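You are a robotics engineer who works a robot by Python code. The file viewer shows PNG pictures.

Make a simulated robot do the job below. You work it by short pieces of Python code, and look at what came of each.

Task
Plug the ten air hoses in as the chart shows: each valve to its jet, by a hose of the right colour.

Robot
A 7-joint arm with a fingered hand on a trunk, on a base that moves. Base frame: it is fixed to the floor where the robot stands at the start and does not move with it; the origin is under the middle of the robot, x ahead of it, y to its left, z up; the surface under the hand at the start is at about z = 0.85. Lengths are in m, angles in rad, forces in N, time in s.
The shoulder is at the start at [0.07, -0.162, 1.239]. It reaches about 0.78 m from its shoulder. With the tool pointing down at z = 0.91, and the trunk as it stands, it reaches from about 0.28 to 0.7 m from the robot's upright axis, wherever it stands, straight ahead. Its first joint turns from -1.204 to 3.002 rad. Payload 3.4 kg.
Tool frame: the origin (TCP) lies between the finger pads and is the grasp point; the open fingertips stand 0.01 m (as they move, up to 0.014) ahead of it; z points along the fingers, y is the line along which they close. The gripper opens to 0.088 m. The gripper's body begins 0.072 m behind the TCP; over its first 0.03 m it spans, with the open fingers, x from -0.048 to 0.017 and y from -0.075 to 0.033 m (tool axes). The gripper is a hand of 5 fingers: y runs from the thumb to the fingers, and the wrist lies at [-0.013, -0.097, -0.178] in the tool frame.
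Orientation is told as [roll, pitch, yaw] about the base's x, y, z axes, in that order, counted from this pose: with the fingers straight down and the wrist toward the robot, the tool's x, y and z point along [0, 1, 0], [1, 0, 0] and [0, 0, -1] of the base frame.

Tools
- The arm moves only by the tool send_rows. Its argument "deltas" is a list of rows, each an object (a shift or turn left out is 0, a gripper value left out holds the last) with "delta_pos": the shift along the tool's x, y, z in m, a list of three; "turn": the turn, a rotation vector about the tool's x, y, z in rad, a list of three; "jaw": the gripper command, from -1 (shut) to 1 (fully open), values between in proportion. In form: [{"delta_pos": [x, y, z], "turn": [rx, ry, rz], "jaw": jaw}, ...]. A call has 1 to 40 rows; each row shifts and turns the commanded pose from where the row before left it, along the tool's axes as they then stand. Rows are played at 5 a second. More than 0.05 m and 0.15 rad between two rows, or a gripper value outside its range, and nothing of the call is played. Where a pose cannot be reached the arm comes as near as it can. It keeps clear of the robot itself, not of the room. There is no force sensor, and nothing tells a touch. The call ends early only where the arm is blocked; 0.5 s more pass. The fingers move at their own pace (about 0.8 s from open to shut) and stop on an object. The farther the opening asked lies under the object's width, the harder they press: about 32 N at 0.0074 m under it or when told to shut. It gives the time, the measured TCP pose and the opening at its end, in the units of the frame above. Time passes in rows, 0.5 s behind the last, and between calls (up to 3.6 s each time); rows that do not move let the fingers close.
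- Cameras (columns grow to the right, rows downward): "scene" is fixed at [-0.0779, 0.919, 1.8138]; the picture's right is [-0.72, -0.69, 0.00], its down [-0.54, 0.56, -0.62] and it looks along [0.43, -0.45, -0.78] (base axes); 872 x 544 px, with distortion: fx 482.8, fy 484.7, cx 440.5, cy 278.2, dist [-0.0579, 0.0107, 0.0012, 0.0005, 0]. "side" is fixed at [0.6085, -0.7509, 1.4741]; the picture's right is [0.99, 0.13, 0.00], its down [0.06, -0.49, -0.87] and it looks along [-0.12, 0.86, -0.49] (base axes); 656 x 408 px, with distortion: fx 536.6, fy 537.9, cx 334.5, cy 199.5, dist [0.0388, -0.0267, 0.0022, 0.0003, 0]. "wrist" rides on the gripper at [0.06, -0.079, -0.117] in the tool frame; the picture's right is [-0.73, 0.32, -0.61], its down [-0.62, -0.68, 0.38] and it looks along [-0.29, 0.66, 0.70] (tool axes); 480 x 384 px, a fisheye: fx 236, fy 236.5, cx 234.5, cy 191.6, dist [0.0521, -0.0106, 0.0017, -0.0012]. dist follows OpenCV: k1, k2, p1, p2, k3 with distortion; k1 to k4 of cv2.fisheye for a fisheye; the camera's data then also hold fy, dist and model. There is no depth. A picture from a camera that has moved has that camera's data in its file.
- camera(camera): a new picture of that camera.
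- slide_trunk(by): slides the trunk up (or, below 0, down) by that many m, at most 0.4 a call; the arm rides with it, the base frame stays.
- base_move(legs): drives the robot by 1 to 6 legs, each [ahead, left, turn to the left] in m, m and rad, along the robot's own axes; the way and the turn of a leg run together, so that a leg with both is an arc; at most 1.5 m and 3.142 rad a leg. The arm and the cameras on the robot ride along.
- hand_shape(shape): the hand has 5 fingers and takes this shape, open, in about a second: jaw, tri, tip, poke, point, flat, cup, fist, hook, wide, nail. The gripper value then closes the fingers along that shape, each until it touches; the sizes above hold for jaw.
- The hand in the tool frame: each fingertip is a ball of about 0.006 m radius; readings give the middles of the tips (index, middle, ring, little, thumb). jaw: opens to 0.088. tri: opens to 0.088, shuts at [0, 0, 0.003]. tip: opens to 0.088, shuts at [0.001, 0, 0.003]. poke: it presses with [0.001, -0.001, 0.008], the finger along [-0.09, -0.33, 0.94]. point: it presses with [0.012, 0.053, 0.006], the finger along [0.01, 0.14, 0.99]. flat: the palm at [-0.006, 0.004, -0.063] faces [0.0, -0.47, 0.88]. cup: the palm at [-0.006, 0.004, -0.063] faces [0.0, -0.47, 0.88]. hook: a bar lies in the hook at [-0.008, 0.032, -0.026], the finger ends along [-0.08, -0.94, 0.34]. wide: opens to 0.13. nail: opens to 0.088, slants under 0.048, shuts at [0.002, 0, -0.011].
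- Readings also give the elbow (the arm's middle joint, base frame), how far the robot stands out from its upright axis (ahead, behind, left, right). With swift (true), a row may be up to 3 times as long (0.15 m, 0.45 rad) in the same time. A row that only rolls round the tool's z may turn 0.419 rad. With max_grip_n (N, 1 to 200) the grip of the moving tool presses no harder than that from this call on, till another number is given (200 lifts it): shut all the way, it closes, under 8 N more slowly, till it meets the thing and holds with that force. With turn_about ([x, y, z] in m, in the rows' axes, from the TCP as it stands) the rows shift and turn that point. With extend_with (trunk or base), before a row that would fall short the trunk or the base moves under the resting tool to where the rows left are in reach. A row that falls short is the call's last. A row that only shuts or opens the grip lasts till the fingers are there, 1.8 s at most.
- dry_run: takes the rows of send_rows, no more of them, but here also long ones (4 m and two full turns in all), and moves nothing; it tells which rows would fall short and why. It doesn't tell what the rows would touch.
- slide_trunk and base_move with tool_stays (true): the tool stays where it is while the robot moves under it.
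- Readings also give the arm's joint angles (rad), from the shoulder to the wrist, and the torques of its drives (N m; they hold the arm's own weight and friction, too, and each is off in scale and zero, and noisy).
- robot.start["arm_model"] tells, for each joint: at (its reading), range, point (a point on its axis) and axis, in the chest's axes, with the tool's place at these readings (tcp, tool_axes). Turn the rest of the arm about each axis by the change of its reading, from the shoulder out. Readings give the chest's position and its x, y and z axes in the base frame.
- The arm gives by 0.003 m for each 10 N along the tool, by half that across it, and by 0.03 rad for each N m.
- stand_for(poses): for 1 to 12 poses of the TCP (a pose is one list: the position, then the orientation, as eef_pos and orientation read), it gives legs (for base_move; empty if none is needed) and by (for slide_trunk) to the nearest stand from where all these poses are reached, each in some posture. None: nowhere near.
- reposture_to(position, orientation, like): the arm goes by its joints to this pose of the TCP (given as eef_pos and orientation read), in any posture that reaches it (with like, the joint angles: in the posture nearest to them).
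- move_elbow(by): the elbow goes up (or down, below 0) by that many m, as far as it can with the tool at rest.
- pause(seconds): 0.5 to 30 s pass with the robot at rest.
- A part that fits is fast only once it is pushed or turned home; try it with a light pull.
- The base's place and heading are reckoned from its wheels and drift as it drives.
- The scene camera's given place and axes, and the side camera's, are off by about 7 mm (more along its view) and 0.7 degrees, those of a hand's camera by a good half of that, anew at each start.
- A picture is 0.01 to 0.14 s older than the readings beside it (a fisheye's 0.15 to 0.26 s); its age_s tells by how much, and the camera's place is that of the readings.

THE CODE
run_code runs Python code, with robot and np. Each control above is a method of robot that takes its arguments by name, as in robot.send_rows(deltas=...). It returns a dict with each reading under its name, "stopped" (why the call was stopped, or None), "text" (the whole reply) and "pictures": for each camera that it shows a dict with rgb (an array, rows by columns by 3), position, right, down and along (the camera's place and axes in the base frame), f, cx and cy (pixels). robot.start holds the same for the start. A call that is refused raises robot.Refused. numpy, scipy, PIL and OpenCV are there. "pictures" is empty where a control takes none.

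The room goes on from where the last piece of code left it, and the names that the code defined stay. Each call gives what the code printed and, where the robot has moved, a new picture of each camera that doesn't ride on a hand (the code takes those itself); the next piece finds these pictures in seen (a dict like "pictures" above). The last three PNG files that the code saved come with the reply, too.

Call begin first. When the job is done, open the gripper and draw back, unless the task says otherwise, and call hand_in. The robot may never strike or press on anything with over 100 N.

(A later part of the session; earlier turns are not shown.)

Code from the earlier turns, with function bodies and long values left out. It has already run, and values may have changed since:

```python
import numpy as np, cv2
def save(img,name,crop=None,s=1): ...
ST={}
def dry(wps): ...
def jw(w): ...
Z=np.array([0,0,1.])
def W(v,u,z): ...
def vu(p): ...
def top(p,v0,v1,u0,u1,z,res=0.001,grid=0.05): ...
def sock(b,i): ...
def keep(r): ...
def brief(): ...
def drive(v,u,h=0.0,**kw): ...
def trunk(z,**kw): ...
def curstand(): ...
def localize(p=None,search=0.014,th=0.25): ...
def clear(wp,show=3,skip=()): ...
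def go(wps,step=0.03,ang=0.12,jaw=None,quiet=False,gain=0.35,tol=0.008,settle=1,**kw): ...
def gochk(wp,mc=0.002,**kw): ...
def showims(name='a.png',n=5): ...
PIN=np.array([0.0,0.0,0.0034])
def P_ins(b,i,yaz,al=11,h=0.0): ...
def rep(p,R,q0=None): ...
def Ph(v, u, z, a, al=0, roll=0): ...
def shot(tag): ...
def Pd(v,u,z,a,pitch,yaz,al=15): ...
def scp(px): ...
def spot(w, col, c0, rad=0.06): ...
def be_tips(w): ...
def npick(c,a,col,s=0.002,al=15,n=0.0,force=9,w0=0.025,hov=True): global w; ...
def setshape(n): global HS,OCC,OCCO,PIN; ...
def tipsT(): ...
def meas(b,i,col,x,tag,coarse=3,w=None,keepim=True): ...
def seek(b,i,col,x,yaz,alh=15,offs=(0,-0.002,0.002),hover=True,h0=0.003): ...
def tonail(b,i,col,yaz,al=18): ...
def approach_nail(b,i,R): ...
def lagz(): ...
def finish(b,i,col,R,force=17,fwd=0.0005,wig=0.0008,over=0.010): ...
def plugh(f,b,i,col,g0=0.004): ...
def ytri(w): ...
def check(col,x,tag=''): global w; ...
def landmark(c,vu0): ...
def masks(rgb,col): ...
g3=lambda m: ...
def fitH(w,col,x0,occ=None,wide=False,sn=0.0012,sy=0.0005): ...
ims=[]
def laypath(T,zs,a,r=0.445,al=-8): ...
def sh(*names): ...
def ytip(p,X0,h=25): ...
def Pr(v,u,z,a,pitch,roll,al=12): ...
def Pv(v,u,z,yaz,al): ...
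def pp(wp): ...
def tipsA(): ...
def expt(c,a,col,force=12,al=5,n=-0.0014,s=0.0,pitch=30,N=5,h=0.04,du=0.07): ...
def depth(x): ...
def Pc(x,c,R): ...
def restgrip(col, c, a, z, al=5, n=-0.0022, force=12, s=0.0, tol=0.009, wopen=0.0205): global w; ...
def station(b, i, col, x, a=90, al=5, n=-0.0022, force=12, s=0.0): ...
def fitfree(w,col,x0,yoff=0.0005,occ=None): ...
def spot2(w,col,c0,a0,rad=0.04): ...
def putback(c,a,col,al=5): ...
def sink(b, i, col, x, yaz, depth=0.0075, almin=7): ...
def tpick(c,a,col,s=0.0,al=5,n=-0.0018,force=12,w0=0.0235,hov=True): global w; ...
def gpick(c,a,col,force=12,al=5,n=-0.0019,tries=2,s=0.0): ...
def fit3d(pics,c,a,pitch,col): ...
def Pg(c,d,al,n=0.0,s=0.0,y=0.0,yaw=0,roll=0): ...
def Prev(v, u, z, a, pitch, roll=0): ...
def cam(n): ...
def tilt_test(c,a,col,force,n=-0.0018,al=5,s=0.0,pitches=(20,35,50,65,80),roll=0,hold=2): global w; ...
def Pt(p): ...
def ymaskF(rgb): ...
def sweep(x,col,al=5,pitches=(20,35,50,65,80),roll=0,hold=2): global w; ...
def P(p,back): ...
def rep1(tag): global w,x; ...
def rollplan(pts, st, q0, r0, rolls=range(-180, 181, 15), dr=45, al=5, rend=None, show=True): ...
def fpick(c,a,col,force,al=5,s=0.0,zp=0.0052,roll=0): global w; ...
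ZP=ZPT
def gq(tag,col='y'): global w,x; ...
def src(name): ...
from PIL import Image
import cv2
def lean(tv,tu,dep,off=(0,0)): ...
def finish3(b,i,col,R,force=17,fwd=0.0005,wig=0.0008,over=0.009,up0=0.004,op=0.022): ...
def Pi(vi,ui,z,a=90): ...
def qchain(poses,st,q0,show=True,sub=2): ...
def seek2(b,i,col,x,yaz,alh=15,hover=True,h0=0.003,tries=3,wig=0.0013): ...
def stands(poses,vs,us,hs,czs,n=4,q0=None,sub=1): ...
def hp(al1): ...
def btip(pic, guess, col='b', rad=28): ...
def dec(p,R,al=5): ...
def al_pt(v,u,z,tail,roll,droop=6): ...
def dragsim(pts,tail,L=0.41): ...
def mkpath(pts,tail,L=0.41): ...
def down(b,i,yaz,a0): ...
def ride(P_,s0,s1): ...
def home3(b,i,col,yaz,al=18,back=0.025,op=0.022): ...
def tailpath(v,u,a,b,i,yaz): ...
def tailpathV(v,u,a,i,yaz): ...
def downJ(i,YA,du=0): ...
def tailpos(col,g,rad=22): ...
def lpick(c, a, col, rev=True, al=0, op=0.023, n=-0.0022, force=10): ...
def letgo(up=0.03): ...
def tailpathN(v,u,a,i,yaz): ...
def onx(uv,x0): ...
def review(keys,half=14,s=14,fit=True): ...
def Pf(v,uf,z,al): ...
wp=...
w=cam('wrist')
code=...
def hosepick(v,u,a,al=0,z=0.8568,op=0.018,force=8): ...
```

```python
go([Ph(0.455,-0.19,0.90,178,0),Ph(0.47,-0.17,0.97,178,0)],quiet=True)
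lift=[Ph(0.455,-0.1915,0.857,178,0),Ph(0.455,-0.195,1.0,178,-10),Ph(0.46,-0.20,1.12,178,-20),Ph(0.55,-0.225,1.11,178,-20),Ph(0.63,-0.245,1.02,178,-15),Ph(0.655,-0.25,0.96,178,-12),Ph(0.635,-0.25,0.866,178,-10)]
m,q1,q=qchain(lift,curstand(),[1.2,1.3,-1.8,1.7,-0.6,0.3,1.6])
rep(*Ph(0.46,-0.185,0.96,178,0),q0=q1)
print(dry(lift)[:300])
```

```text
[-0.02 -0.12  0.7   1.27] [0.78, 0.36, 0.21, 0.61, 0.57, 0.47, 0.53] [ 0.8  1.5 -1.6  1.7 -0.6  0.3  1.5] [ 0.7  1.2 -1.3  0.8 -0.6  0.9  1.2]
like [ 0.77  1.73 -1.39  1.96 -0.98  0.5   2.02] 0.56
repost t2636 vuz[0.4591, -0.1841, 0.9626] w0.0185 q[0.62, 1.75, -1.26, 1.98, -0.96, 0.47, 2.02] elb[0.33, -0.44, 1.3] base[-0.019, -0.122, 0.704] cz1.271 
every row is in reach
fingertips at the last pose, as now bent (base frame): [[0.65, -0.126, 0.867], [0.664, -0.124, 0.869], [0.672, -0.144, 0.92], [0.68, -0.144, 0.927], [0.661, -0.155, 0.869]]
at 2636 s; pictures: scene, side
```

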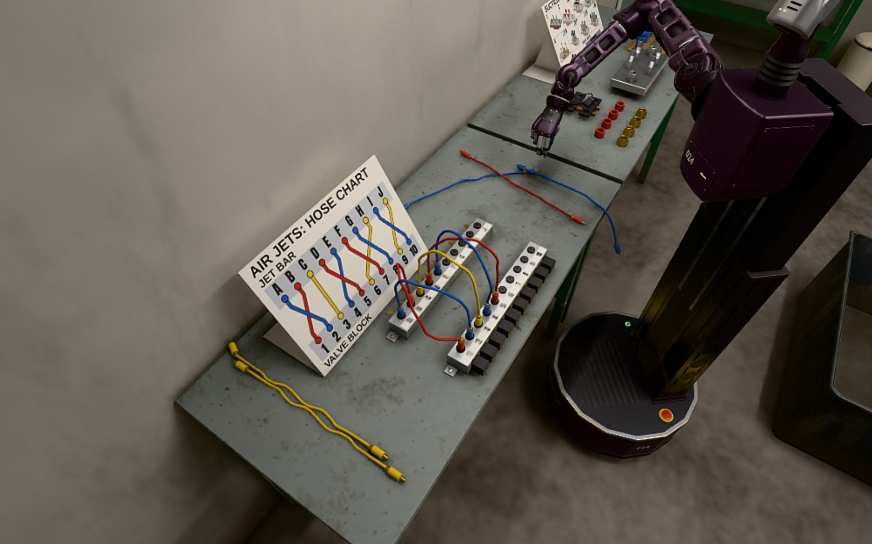

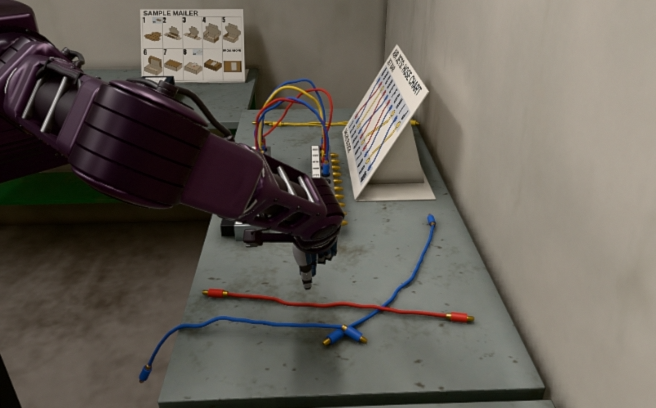

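```python
hosepick(0.455,-0.1915,178,0,z=0.8566)
```

```text
[ 0.4543 -0.1913  0.856 ]
[[7.7, 1.0, 3.3], [-9.7, -3.3, 2.9], [-0.1, -3.9, 3.2]]
at 2644 s; pictures: scene, side, a.png
```

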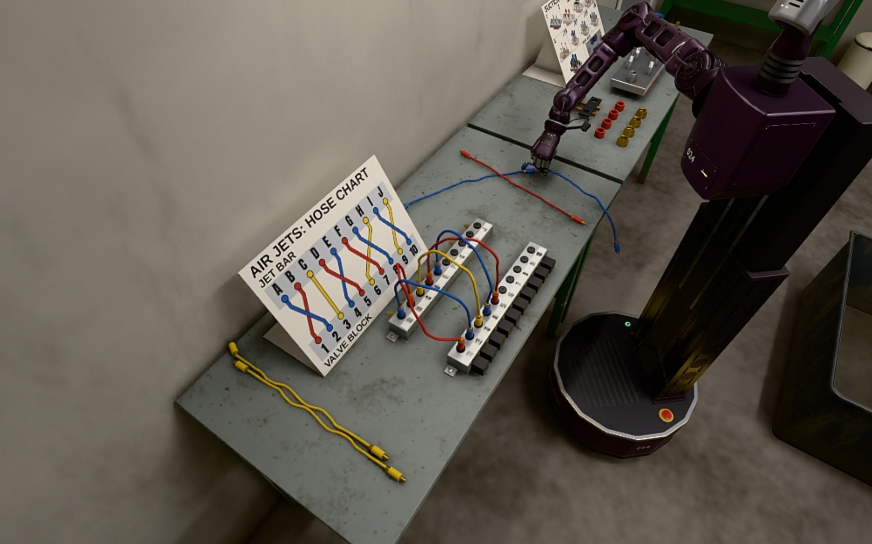

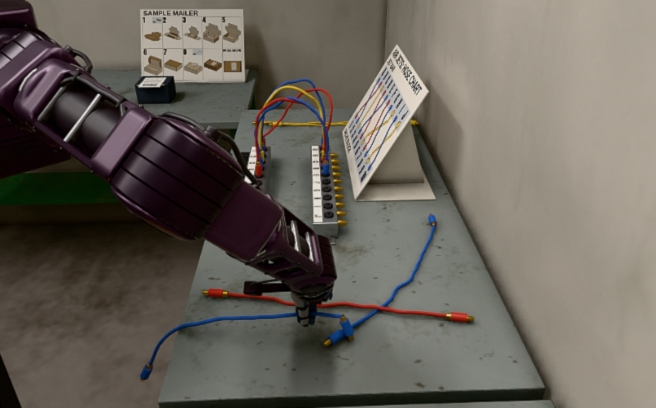

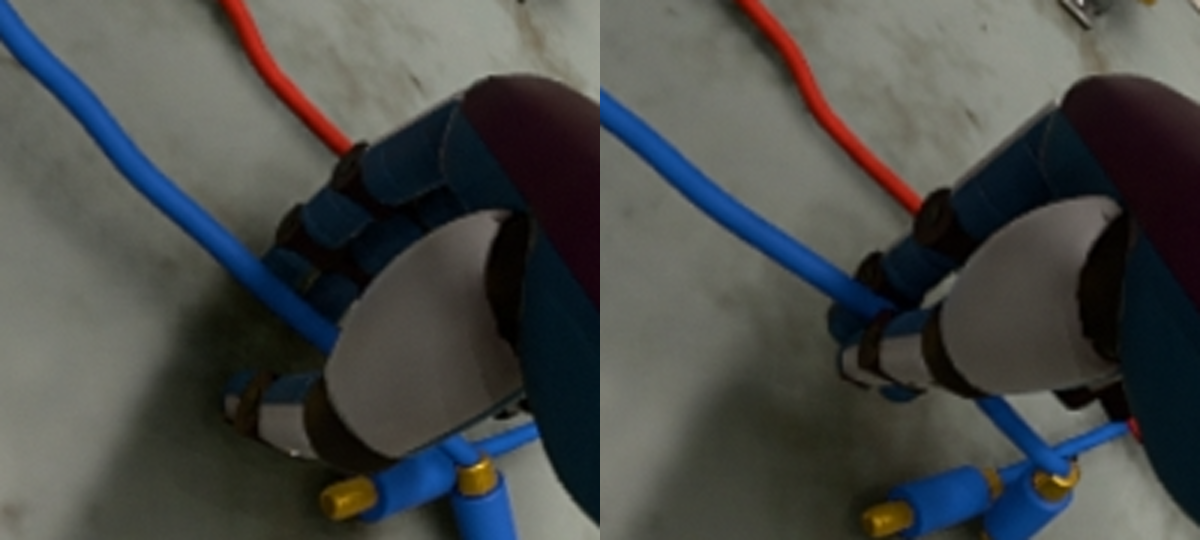

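```python
go([Ph(0.455,-0.195,1.0,178,-10),Ph(0.47,-0.205,1.12,178,-15),Ph(0.53,-0.225,1.12,178,-15)],step=0.012,quiet=True,settle=3)
w=cam('wrist'); save(w['rgb'],'a.png',None,2)
```

```text
at 2651 s; pictures: scene, side, a.png
```

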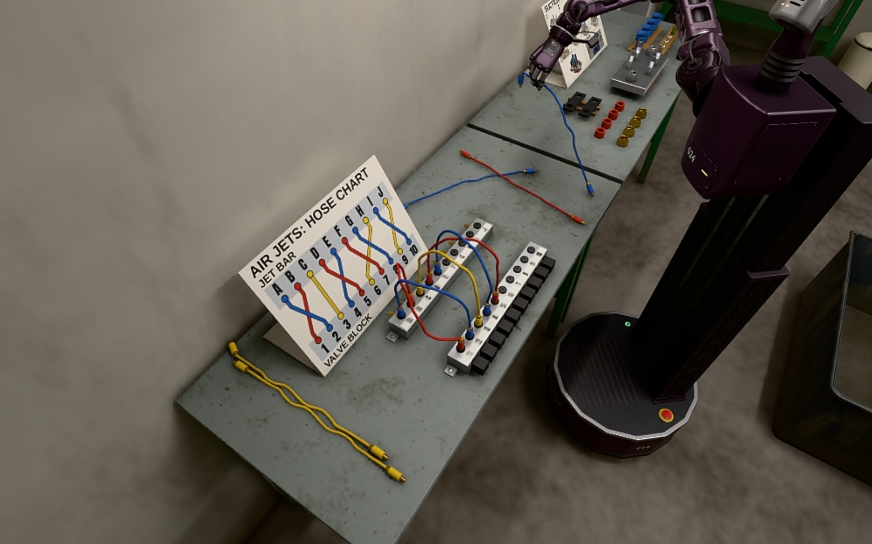

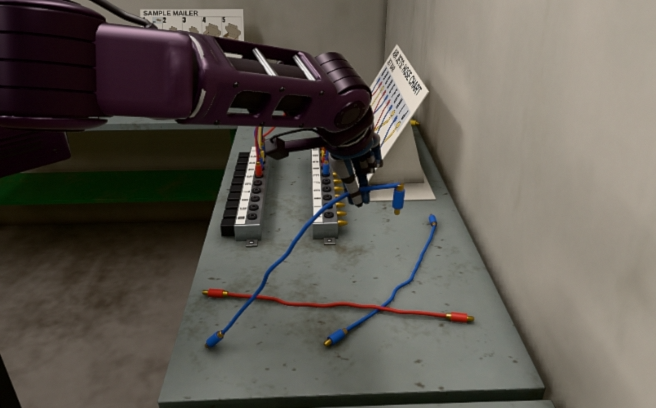

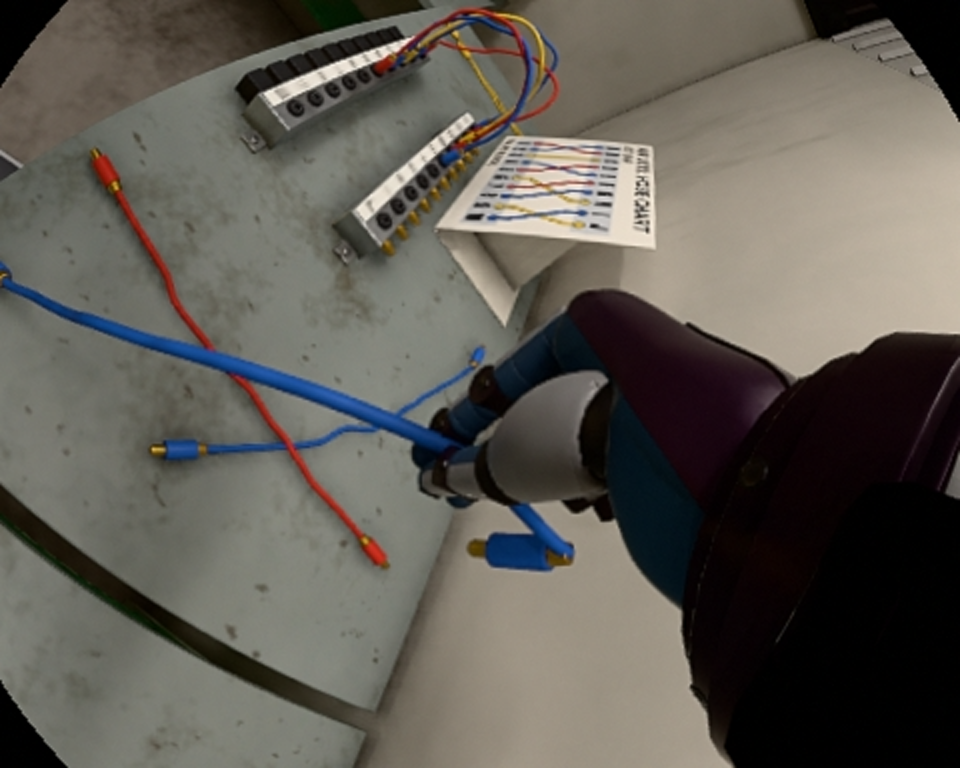

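```python
wp=[Ph(0.60,-0.25,1.06,176,-15),Ph(0.655,-0.265,0.98,175,-14),Ph(0.665,-0.268,0.915,175,-12),Ph(0.648,-0.265,0.864,175,-10)+(0.008,)]
gochk(wp,step=0.014,quiet=True,settle=2)
keep(robot.send_rows(deltas=[{'jaw':jw(v_)} for v_ in (0.006,0.012,0.02,0.027)]+[{}],max_grip_n=12))
go([Ph(0.648,-0.265,0.90,175,-10)+(0.008,),Ph(0.52,-0.16,1.02,175,-5)],quiet=True,settle=3)
sd=cam('side'); Image.fromarray(top(sd,0.24,0.80,-0.34,0.22,ZP-0.003,0.0007,0.05)).save('b.png')
```

```text
at 2664 s; pictures: scene, side, b.png
```

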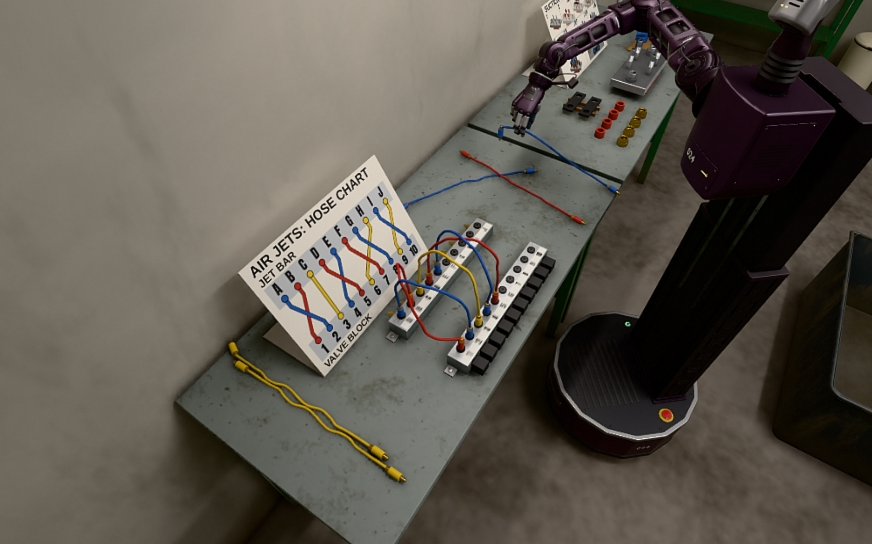

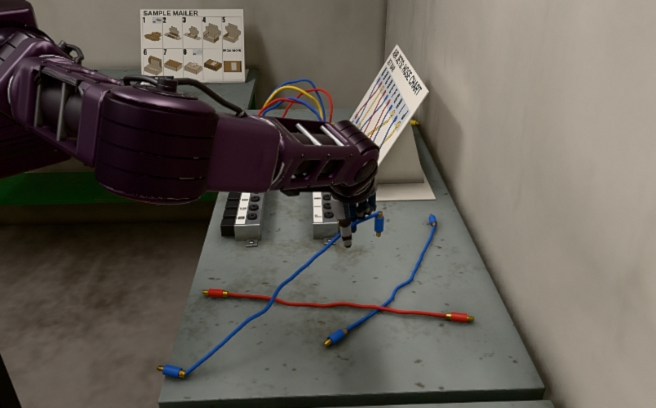

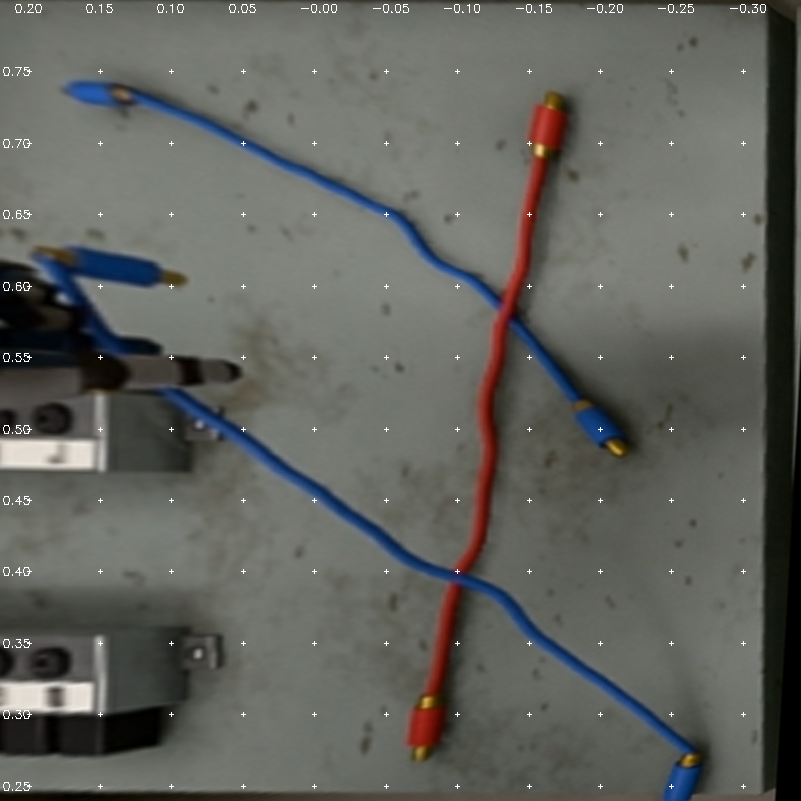

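```python
w0=cam('wrist')
keep(robot.send_rows(deltas=[{'jaw':-1},{'jaw':-1},{}],max_grip_n=8))
w=cam('wrist'); print(tipsA()[[0,1,4]].tolist())
Image.fromarray(np.hstack([cv2.resize(k['rgb'][120:300,130:330],None,fx=3,fy=3,interpolation=cv2.INTER_CUBIC) for k in (w0,w)])).save('a.png')
```

```text
[[7.5, 2.6, 4.0], [-5.2, -0.1, 3.4], [-0.3, -8.9, 4.2]]
at 2667 s; pictures: scene, side, a.png
```

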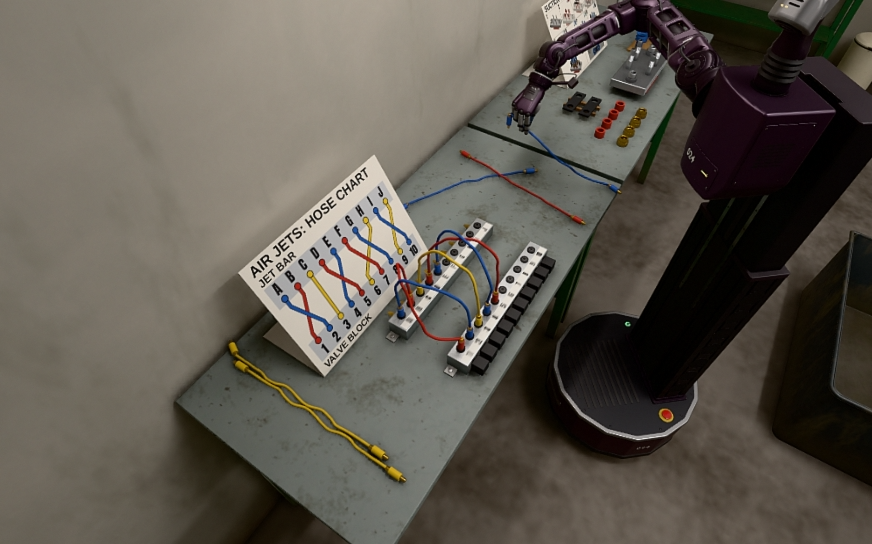

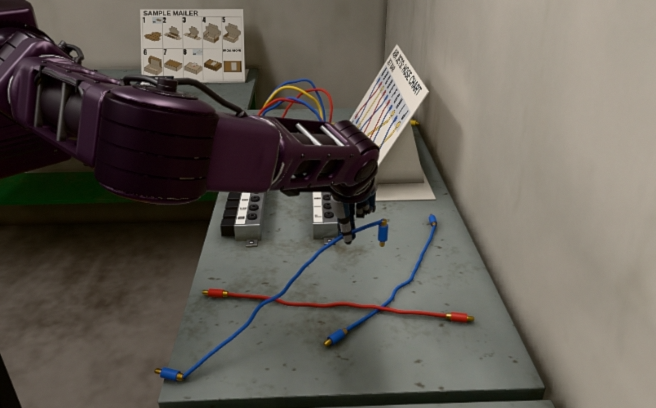

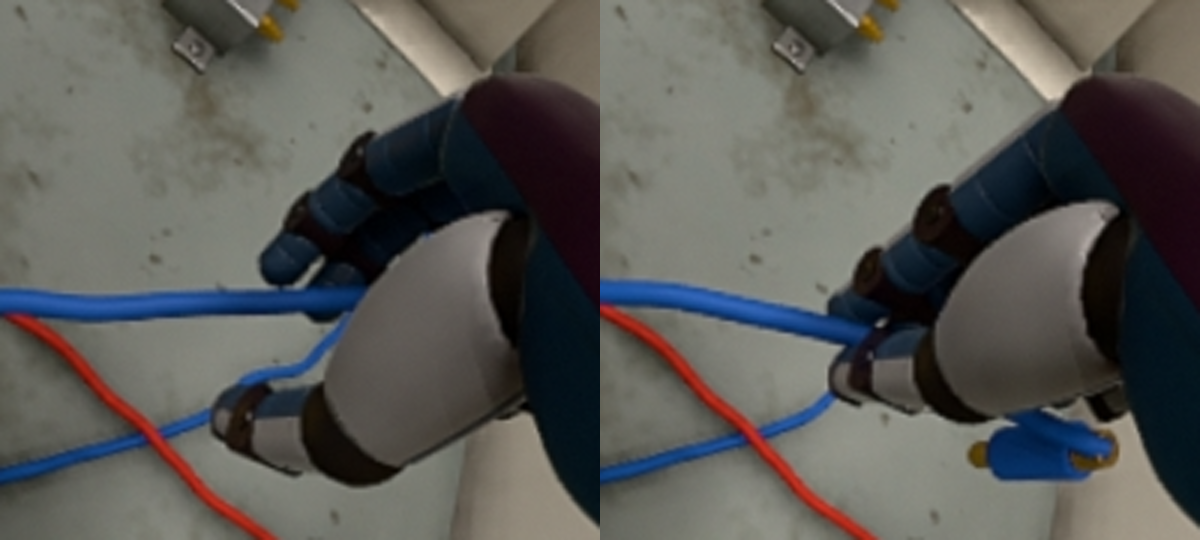

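```python
wp=[Ph(0.60,-0.20,1.04,180,-12),Ph(0.655,-0.25,0.99,178,-14),Ph(0.67,-0.262,0.92,178,-12),Ph(0.658,-0.262,0.862,178,-10)+(0.008,)]
gochk(wp,step=0.014,quiet=True,settle=2)
keep(robot.send_rows(deltas=[{'jaw':jw(v_)} for v_ in (0.008,0.02,0.035,0.05)]+[{}],max_grip_n=12))
go([Ph(0.658,-0.255,0.865,178,-10)+(0.004,),Ph(0.658,-0.252,0.91,178,-10)+(0.008,)],quiet=True,settle=3)
w=cam('wrist'); save(w['rgb'],'a.png',None,2)
```

```text
at 2679 s; pictures: scene, side, a.png
```

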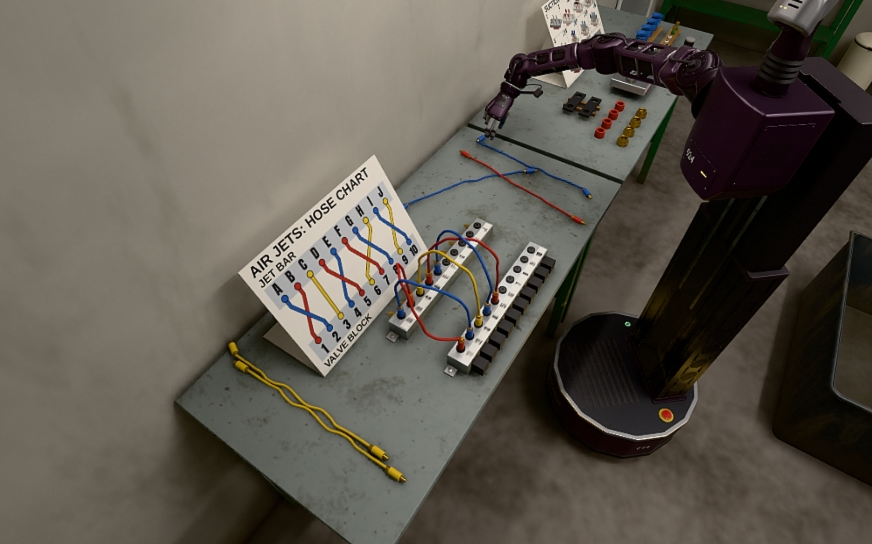

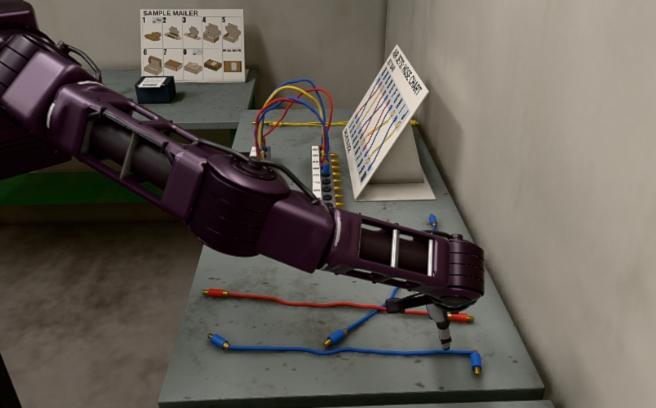

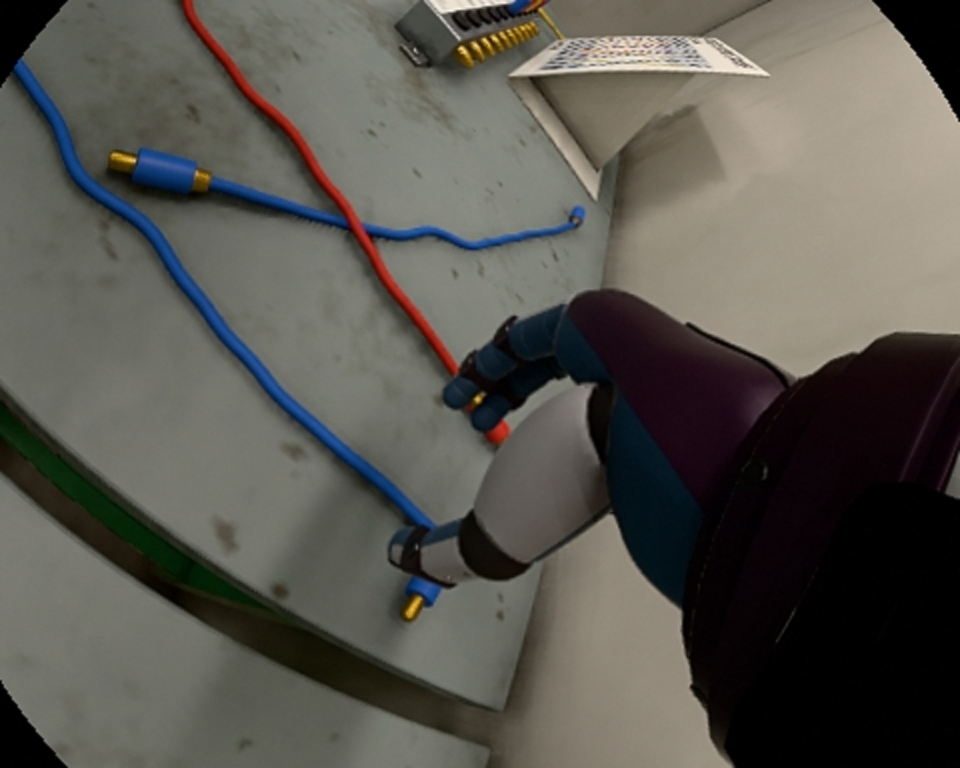

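```python
go([Ph(0.55,-0.18,1.0,178,-5)],quiet=True,jaw=jw(0.027))
sc=cam('scene'); sd=cam('side')
c,d,a,pt=fit3d([sc,sd],W(0.295,-0.08,ZP),172,0,'r'); v0,u0=vu(c)[:2]
peel=[Pr(v0+0.01,u0-0.002,0.93,170,-13,0,5),Pr(0.34,-0.09,1.03,169,-31,20,5),Pr(0.40,-0.10,1.13,168,-48,45,5),Pr(0.50,-0.12,1.22,167,-64,70,5),Pr(0.60,-0.14,1.295,167,-78,88,5),Pr(0.62,-0.14,1.32,150,-84,75,5)]
for P_ in peel: dec(*P_)
o=stands([Ph(v0,u0,ZP,a,5)]+peel,[-0.14,-0.08,-0.02],[-0.2,-0.1,0.0],[0.3,0.6,0.9],[1.44])
```

```text
fit3d [ 0.2942 -0.0842  0.8593] [171.4  -0.7] r0.09
[ 0.304 -0.086  0.93 ] a 170 pitch -13 roll -0 y [0.17 0.98 0.  ] z [-0.3   0.05 -0.95]
[ 0.34 -0.09  1.03] a 169 pitch -31 roll 20 y [0.35 0.89 0.29] z [-0.48  0.44 -0.76]
[ 0.4  -0.1   1.13] a 168 pitch -48 roll 45 y [0.66 0.58 0.47] z [-0.42  0.81 -0.41]
[ 0.5  -0.12  1.22] a 167 pitch -64 roll 70 y [0.9  0.14 0.41] z [-0.13  0.99 -0.07]
[ 0.6   -0.14   1.295] a 167 pitch -78 roll 88 y [ 0.96 -0.19  0.21] z [0.17 0.98 0.08]
[ 0.62 -0.14  1.32] a 150 pitch -84 roll 75 y [ 0.96 -0.26  0.1 ] z [0.25 0.97 0.06]
[-0.02 -0.2   0.3   1.44] [0.86, 0.94, 0.77, 0.6, 0.69, 0.87, 0.6] [ 0.5  0.5 -1.6  1.4  0.8 -0.4 -0. ] [ 0.9  0.9 -1.1  1.7  2.3  0.4  0.4]
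[-0.02 -0.2   0.6   1.44] [1.0, 0.82, 0.57, 0.69, 0.6, 0.71, 0.65] [ 0.4  0.7 -1.4  1.5  0.3 -0.3  0.5] [ 0.5  1.3 -0.9  1.9  2.1  0.6  0.7]
[-0.08 -0.2   0.3   1.44] [0.81, 0.82, 0.62, 0.51, 0.66, 0.83, 0.94] [ 0.6  0.4 -1.5  1.2  1.3 -0.4 -0.5] [ 0.9  0.7 -0.9  1.4  1.9  0.1  0.6]
[-0.14 -0.2   0.3   1.44] [0.71, 0.76, 0.51, 0.47, 0.68, 0.84, 0.9] [ 0.7  0.3 -1.5  0.8 -1.3  0.4  2.1] [ 1.   0.6 -1.   0.9  0.5  0.2  2.1]
at 2681 s; pictures: scene, side
```

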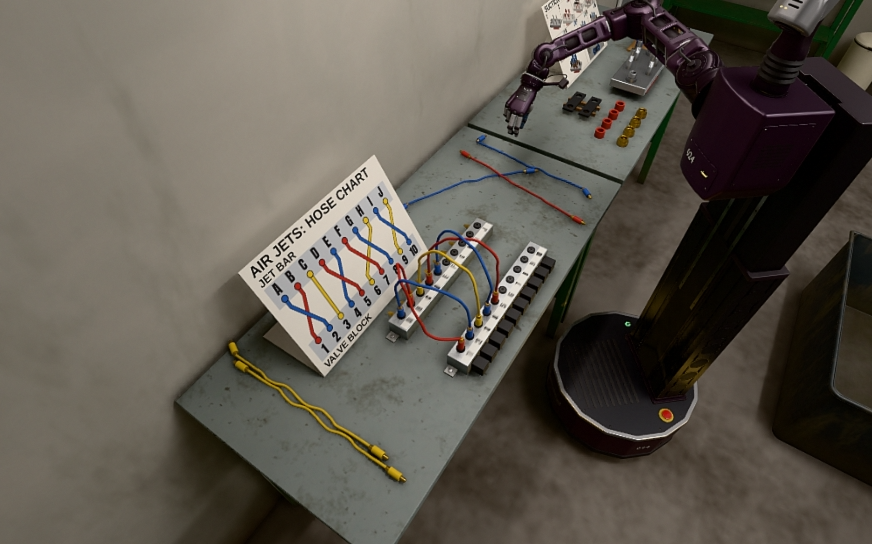

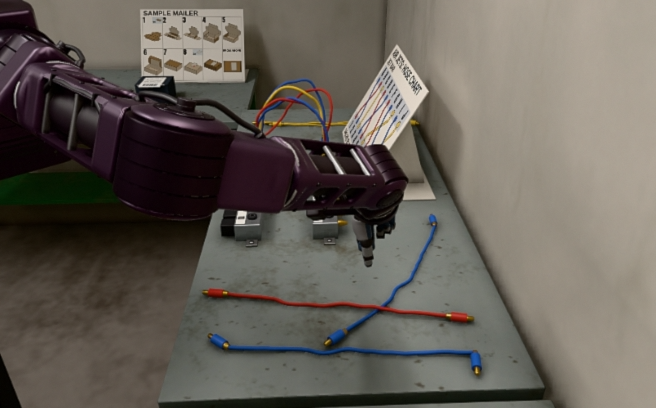

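```python
def layJ(i,vt=0.425):
    u=vu(sock(1,i))[1]-0.268
    return [Pr(vt,-0.085+u,1.32,100,-86,25,5),Pr(vt,-0.07+u,1.287,95,-83,22,5),Pr(vt,0.0+u,1.268,92,-76,25,5),Pr(vt+0.005,0.09+u,1.235,90,-68,33,5),Pr(vt+0.015,0.17+u,1.195,88,-59,42,5)]
def downJ(i,YA):
    u=vu(sock(1,i))[1]-0.268
    return [Pr(0.45,0.205+u,1.18,88,-55,45,5),Pr(0.455,0.199+u,1.125,88,-20,65,5),Pr(0.472,0.206+u,1.06,90,20,85,5),Pr(0.49,0.224+u,1.012,98,55,85,5),Pr(0.503,0.248+u,0.972,YA+10,78,80,5)]
L_=layJ(5); B_=downJ(5,106); full=L_+B_+[P_ins(1,5,106,15,0.01)]
dec(*B_[-1]); clear(full,4)
o=stands(full,[-0.12,-0.08,-0.04],[-0.2,-0.12,-0.04],[0.5,0.8,1.1],[1.44],q0=[0.3,1.3,-0.9,2.1,2.1,0.6,0.5])
o=stands(full,[-0.12,-0.08,-0.04],[-0.2,-0.12,-0.04],[0.5,0.8,1.1],[1.44],q0=[0.0,1.0,-0.5,2.1,-0.7,-0.6,2.5])
```

```text
[0.503 0.248 0.972] a 116 pitch 78 roll 80 y [-0.27  0.94  0.2 ] z [ 0.95  0.29 -0.12]
clear [('vsock', 9, 'cam', '50/57'), ('valve', 12, 'cam', '51/57'), ('plug1_4', 12, 'idip', '57/57'), ('jsock', 20, 'thip', '57/57')]
[-0.04 -0.04  0.8   1.44] [0.07, 0.08, -0.51, 0.06, 0.41, 0.38, 0.29, 0.22, 0.5, 0.63, 0.38] [ 1.1  2.2 -2.1  2.4  1.7  1.   1.1] [ 0.5  0.1 -0.7  0.4  0.6  0.6 -1.4]
[-0.08 -0.04  0.8   1.44] [0.18, 0.19, 0.07, 0.11, 0.48, 0.42, 0.34, 0.22, 0.52, 0.41, -0.27] [ 1.1  2.1 -2.   2.3  1.7  0.9  1.1] [ 0.5  0.2 -0.8  0.4  0.6  0.5 -1.3]
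[-0.04 -0.04  0.5   1.44] [0.06, 0.09, 0.02, 0.19, 0.39, 0.32, 0.21, 0.07, 0.32, -0.26, -0.93] [ 0.8  1.8 -1.6  2.5  1.9  0.9  0.8] [ 0.7 -0.  -1.3  0.4  1.   0.6 -1.5]
[-0.12 -0.04  0.8   1.44] [0.31, 0.31, 0.19, 0.01, 0.48, 0.47, 0.38, 0.15, 0.34, -0.5, -1.06] [ 1.1  2.  -1.9  2.2  1.7  0.9  1.2] [ 0.6  0.3 -0.9  0.4  0.6  0.5 -1.2]
[-0.12 -0.04  1.1   1.44] [-0.55, 0.02, 0.2, 0.18, 0.43, 0.49, 0.44, 0.23, 0.47, 0.43, -0.28] [-1.2  0.3  1.1  2.1  0.1  0.2  2.6] [ 0.5  0.5 -1.1  0.3 -2.  -0.7  1.9]
[-0.08 -0.04  0.8   1.44] [0.09, 0.19, 0.07, 0.15, 0.45, 0.42, 0.34, 0.16, 0.45, 0.41, -0.37] [-1.1  0.5  0.9  2.3  0.7 -0.   1.9] [ 0.6  0.3 -1.3  0.4 -1.9 -0.6  1.7]
[-0.04 -0.04  0.8   1.44] [0.02, 0.08, -0.65, 0.06, 0.41, 0.38, 0.3, 0.16, 0.47, 0.65, 0.38] [-1.1  0.4  0.9  2.4  0.5  0.   2. ] [ 0.6  0.2 -1.2  0.4 -2.  -0.6  1.6]
[-0.08 -0.12  1.1   1.44] [0.1, 0.12, 0.03, 0.17, 0.42, 0.4, 0.31, 0.1, 0.42, 0.11, -0.78] [-0.7  0.1  1.2  2.4  1.2 -0.5  1.2] [ 0.6  0.4 -1.1  0.3 -1.9 -0.6  1.7]
at 2681 s; pictures: none, as the robot has not moved
```

```python
S1=(-0.04,-0.2,0.6,1.44); S2=(-0.19,-0.10,0.6,1.44); S3=(-0.03,0.034,0.6,1.44)
pk=[Ph(v0,u0,ZP,a,5)]+peel+[Pr(0.575,-0.185,1.32,100,-86,25,5)]
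m,q1,q=qchain(pk,S1,[0.4,0.7,-1.4,1.5,0.3,-0.3,0.5]); dec(*ride(pk[-1],S1,S2)); m,_,q=qchain(L_,S2,q); m,_,q=qchain([L_[-1]]+B_+[P_ins(1,5,106,15,0.01)],S3,q)
trunk(1.44)
drive(*S1[:3])
rep(*Ph(0.33,-0.08,1.0,a,5),q0=q1)
go([Ph(0.32,-0.08,0.93,a,5)],quiet=True,settle=3,jaw=jw(0.027))
w=localize(cam('wrist'),0.025)
c,d,a,e=spot2(w,'r',c,a,0.04)
print(dry([Ph(*vu(c),a,5)]+pk[1:])[:200])
save(w['rgb'],'a.png',None,2); print(brief())
```

```text
[-0.04 -0.2   0.6   1.44] [1.05, 0.66, 0.58, 0.67, 0.62, 0.8, 0.74, 0.52] [ 0.5  0.7 -1.5  1.5  0.4 -0.3  0.4] [ 0.3  1.5 -0.8  2.   2.1  0.6  0.9]
[ 0.425 -0.085  1.32 ] a 100 pitch -86 roll 25 y [ 0.97 -0.26  0.03] z [0.26 0.97 0.02]
[-0.19 -0.1   0.6   1.44] [0.52, 0.54, 0.3, 0.31, 0.51] [ 0.3  1.5 -0.8  2.   2.1  0.6  0.9] [ 0.5  0.1 -0.5  1.4  2.1  0.9 -0.8]
[-0.03  0.03  0.6   1.44] [0.31, 0.44, 0.35, 0.28, 0.55, 0.67, 0.59] [-0.2  0.1 -0.3  2.2  2.   0.9 -1. ] [ 0.4  0.2 -0.8  0.7  0.5  0.5 -1.4]
trunk t2684 vuz[0.5533, -0.1804, 1.1681] w0.0287 q[0.7, 1.62, -1.08, 1.69, -1.0, 0.72, 2.01] elb[0.35, -0.43, 1.45] base[-0.019, -0.122, 0.704] cz1.443 
drive t2686 vuz[0.5225, -0.3174, 1.1687] w0.0287 q[0.7, 1.62, -1.08, 1.7, -1.01, 0.72, 2.02] elb[0.3, -0.54, 1.45] base[-0.039, -0.196, 0.602] cz1.441 
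like [ 0.7   0.99 -1.48  1.95  0.68 -0.55  0.42] 0.56
repost t2688 vuz[0.3304, -0.0795, 1.002] w0.0287 q[0.7, 0.96, -1.48, 1.95, 0.66, -0.57, 0.43] elb[0.35, -0.42, 1.29] base[-0.039, -0.196, 0.602] cz1.443 
localize: too few sockets 0
spot [ 0.2956 -0.0861  0.8578] 171.1 r0.08 1859
every row is in reach
fingertips at the last pose, as now bent (base frame): [[0.607, -0.09, 1.329], [0.608, -0.09, 1.315], [0.577, -0.135, 1.299], [0.576, -0.14, 1.29], [0.568, -0.086, 1.321]]
t2689 vuz[0.3216, -0.0773, 0.9355] w0.0287 q[0.58, 0.84, -1.48, 1.72, 0.58, -0.43, 0.41] elb[0.34, -0.4, 1.25] base[-0.039, -0.196, 0.602] cz1.443
at 2689 s; pictures: scene, side, a.png
```

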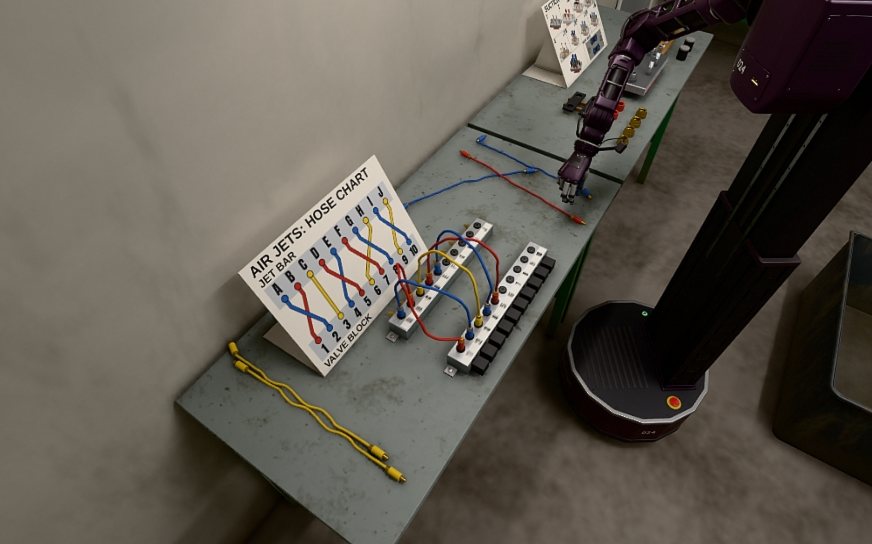

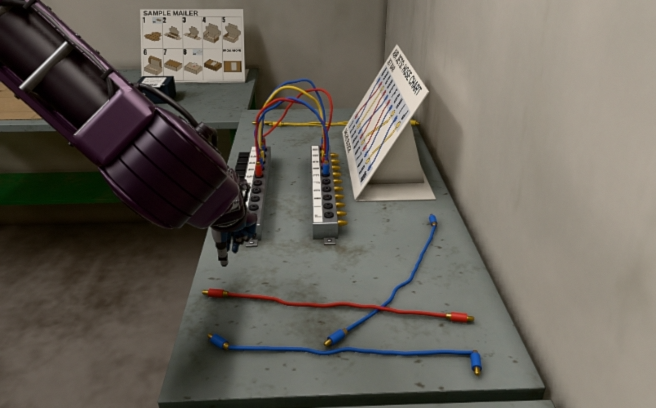

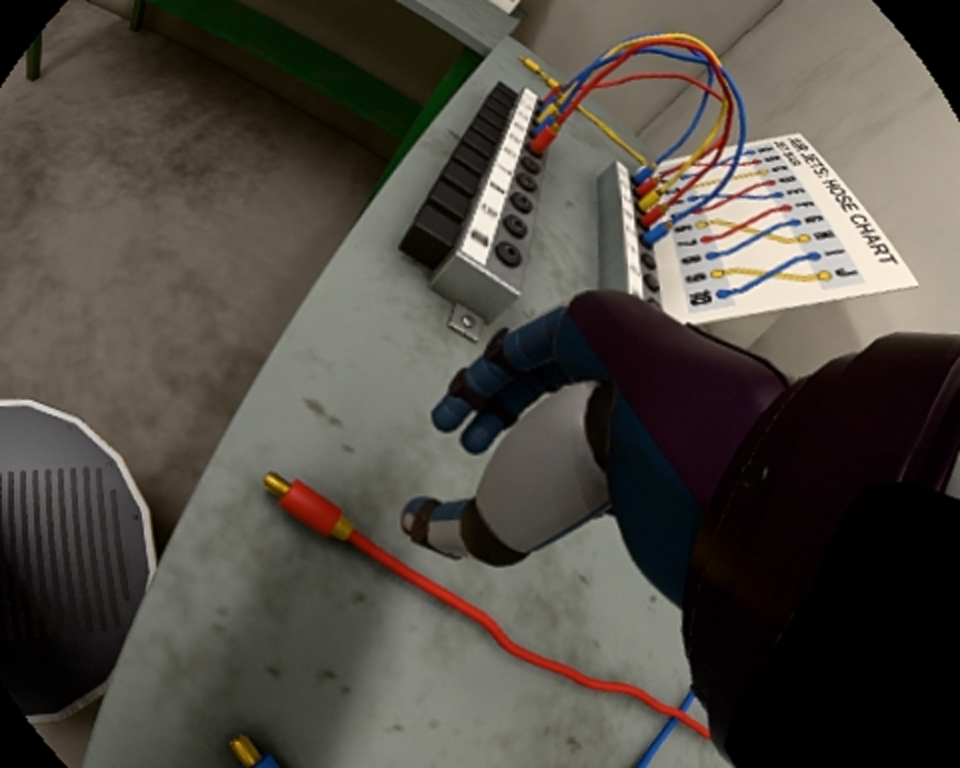

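```python
ims.clear()
x=gpick(c,a,'r')
go(pk[1:4],step=0.025,ang=0.09,quiet=True,settle=1); x=check('r',x,'mid'); assert ST['he']<0.22
go(pk[4:7],step=0.02,ang=0.09,quiet=True,settle=1); go(pk[7:],step=0.012,quiet=True,settle=2); x=check('r',x,'hang'); assert ST['he']<0.22
drive(*S2[:3]); x=check('r',x,'driven'); assert ST['he']<0.22
s1=cam('scene'); s2_=cam('side')
gochk(L_[:2],mc=None,step=0.012,quiet=True,settle=1)
gochk(L_[2:],mc=None,step=0.018,quiet=True,settle=3); x=check('r',x,'laid')
X=tailpos('r',W(0.425,-0.06,ZP),30)
showims('a.png'); print(brief()); save(s2_['rgb'],'b.png',None,1)
```

```text
plug [ 0.2961 -0.0852  0.8578] 171.2 res 0.075 moved [ 0.5  0.9 -0. ]
   down [ 0.3 -0.9  1.5] [ 4.8 -1. ] r0.09
   down [ 0.  -1.7  0.3] [ 4.8 -1. ] r0.09
   shut [-0.8 -1.   0.8] [ 4.8 -3. ] r0.09 tips y -0.0 0.0091
   lifted [-1.3 -1.2  0.9] [ 8.8 -1.4] r0.08 ty 0.1 w 0.0085
   depth [0.3 2.1 0.7] [[7.9, 10.5, 4.0], [-7.3, 12.2, 3.4], [-1.4, -11.1, 2.9]]
spot [ 0.2959 -0.0872  0.8578] 173.8 r0.07 1769
   down [ 0.3 -1.   2. ] [ 4.8 -0.1] r0.09
   down [ 0.5 -1.9  0.8] [ 4.8 -0.3] r0.09
   shut [ 0.9 -1.7 -1.3] [ 4.8 -4.6] r0.09 tips y -2.1 0.0094
   lifted [-0.  -2.1 -1.1] [10.  -2.2] r0.08 ty -0.6 w 0.0085
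   depth [1.5 4.  0.6] [[8.5, 9.5, 4.5], [-8.3, 11.1, 4.1], [-0.5, -11.6, 2.0]]
   mid [-0.1 -1.9 -1.1] [12.1 -1.6] r0.11 ty -1.8 w 0.0076
   hang [ 0.1 -1.1 -1.2] [13.1 -1.5] r0.10 ty -2.1 w 0.0077
drive t2722 vuz[0.4265, -0.0983, 1.3193] w0.0082 q[1.13, 1.54, -1.66, 2.02, 2.11, 0.68, 0.87] elb[0.16, -0.44, 1.42] base[-0.185, -0.107, 0.6] cz1.444 
   driven [ 0.4 -1.4 -1.1] [10.9 -0.8] r0.11 ty -1.8 w 0.0082
   laid [ 0.5 -1.7 -1.1] [ 9.7 -1.1] r0.12 ty -1.6 w 0.0072
   tail [ 0.441 -0.043  0.941] 37.5
t2731 vuz[0.4371, 0.1697, 1.1975] w0.0072 q[0.82, 0.39, -1.2, 1.38, 2.47, 1.32, -0.39] elb[0.2, -0.15, 1.25] base[-0.185, -0.107, 0.6] cz1.444
at 2732 s; pictures: scene, side, a.png, b.png
```

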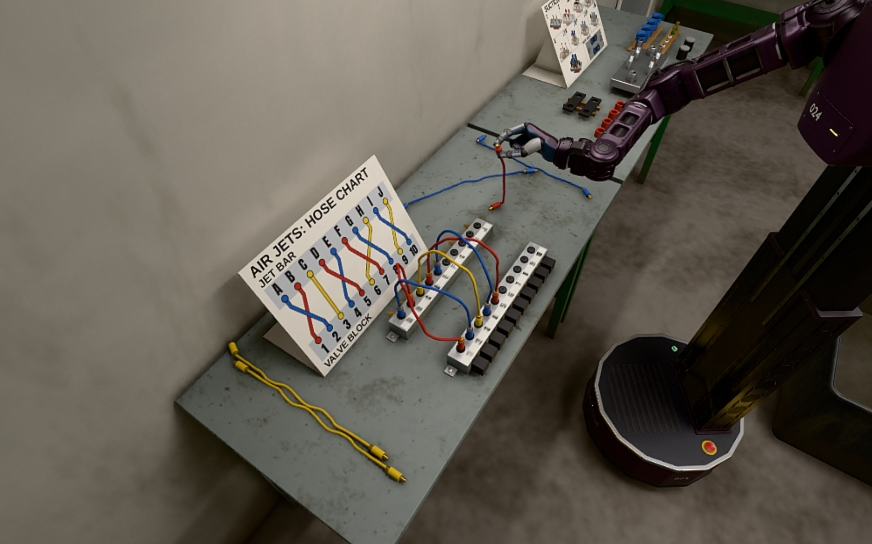

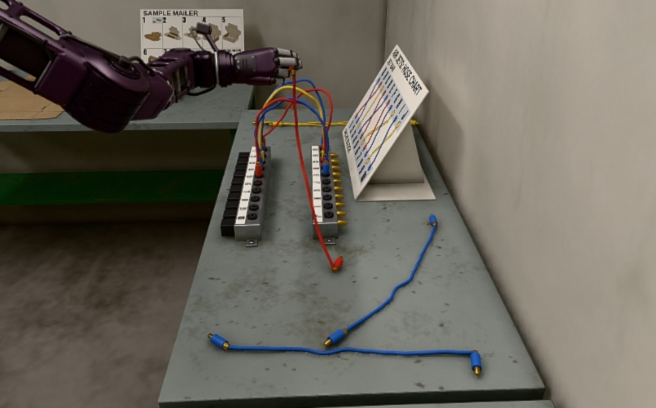

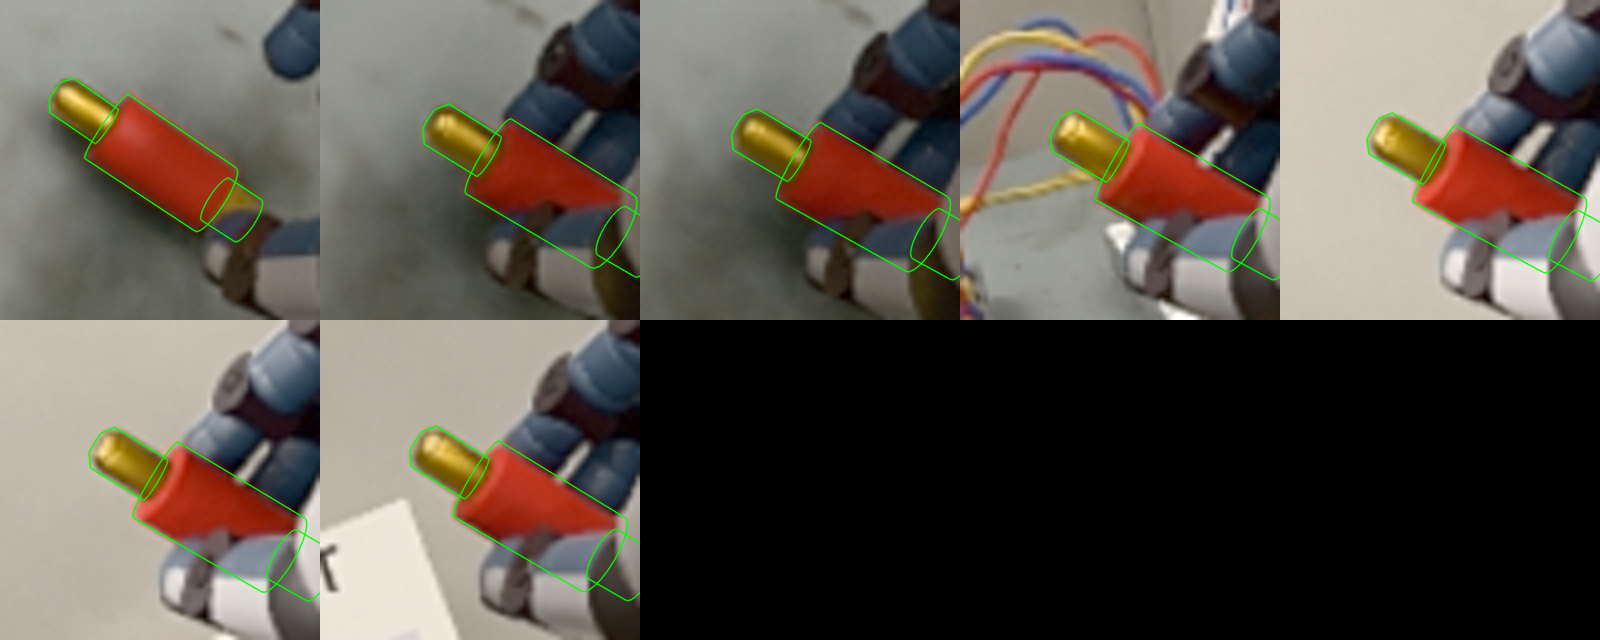

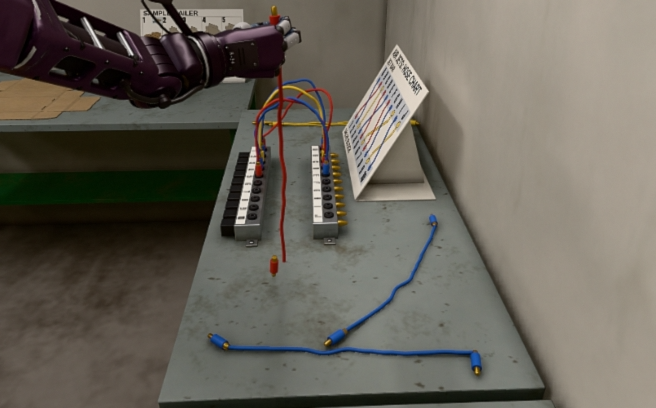

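```python
ims.clear(); YA=105
drive(*S3[:3],tool_stays=True)
t=dry(B_+[P_ins(1,5,YA,15,0.01)]); print(t[:200]); assert t.startswith('every')
go(B_,step=0.025,ang=0.1,quiet=True,settle=2)
x=check('r',x,'pitched'); ok=False
if ST['he']<0.25 and x[3]>np.radians(-8):
    ok,x=seek2(1,5,'r',x,YA,alh=14)
    print(ok)
    if ok: d,x=sink(1,5,'r',x,YA,almin=13)
showims('a.png'); print(brief())
```

```text
drive t2737 vuz[0.4462, 0.1776, 1.1972] w0.0071 q[0.06, 0.54, -0.8, 2.19, 2.07, 1.41, -0.73] elb[0.24, -0.15, 1.17] base[-0.019, 0.043, 0.602] cz1.443 
every row is in reach
fingertips at the last pose, as now bent (base frame): [[0.447, 0.36, 0.912], [0.449, 0.362, 0.926], [0.406, 0.329, 0.955], [0.405, 0.326, 0.965], [0.457, 0.34, 0.92]]
   pitched [-0.6 -1.7 -1.1] [10.2 -3.3] r0.13 ty -1.6 w 0.0074
   hover [ 0.4 -1.6 -1. ] [ 6.7 -2.3] r0.12 ray 0.8 side -0.8 z 9.4 tilt [-7. -2.] 73 [ 1.5  0.  -1. ]
   servo [ 0.5 -1.7 -1.1] [ 7.2 -2.1] r0.13 ray 0.2 side 0.3 z 3.9 tilt [-6. -2.] 77 [-0.  -0.  -0.4]
   tap [ 0.6 -2.1 -1. ] [ 4.8 -1.4] r0.15 ray -0.6 side 1.0 z -0.6 tilt [-9. -2.] 52 [-0.  -0.1  0.8]
   slide [-0.  -1.9 -1. ] [ 9.2 -0.9] r0.13 ray 0.2 side -0.7 z -1.8 tilt [-5. -1.] 53 [0.2 0.1 0.1]
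   slide [-0.9 -1.8 -1.1] [11.3 -1.1] r0.12 ray 0.9 side -0.7 z -2.4 tilt [-3. -0.] 54 [ 0.6 -1.   0. ]
      F [-1. -2. -2.]
True
   sunk [-2.6 -1.5 -1.3] [15.7 -2.1] r0.10 tip [ 1.8  0.7 -4.9] F [ 0. -1. -8.] lag [-0.9  0.1  5.4]
t2758 vuz[0.5031, 0.2698, 0.9144] w0.0071 q[0.39, 0.18, -0.93, 0.6, 0.8, 0.61, -1.56] elb[0.26, -0.01, 1.17] base[-0.019, 0.043, 0.602] cz1.442
at 2758 s; pictures: scene, side, a.png
```

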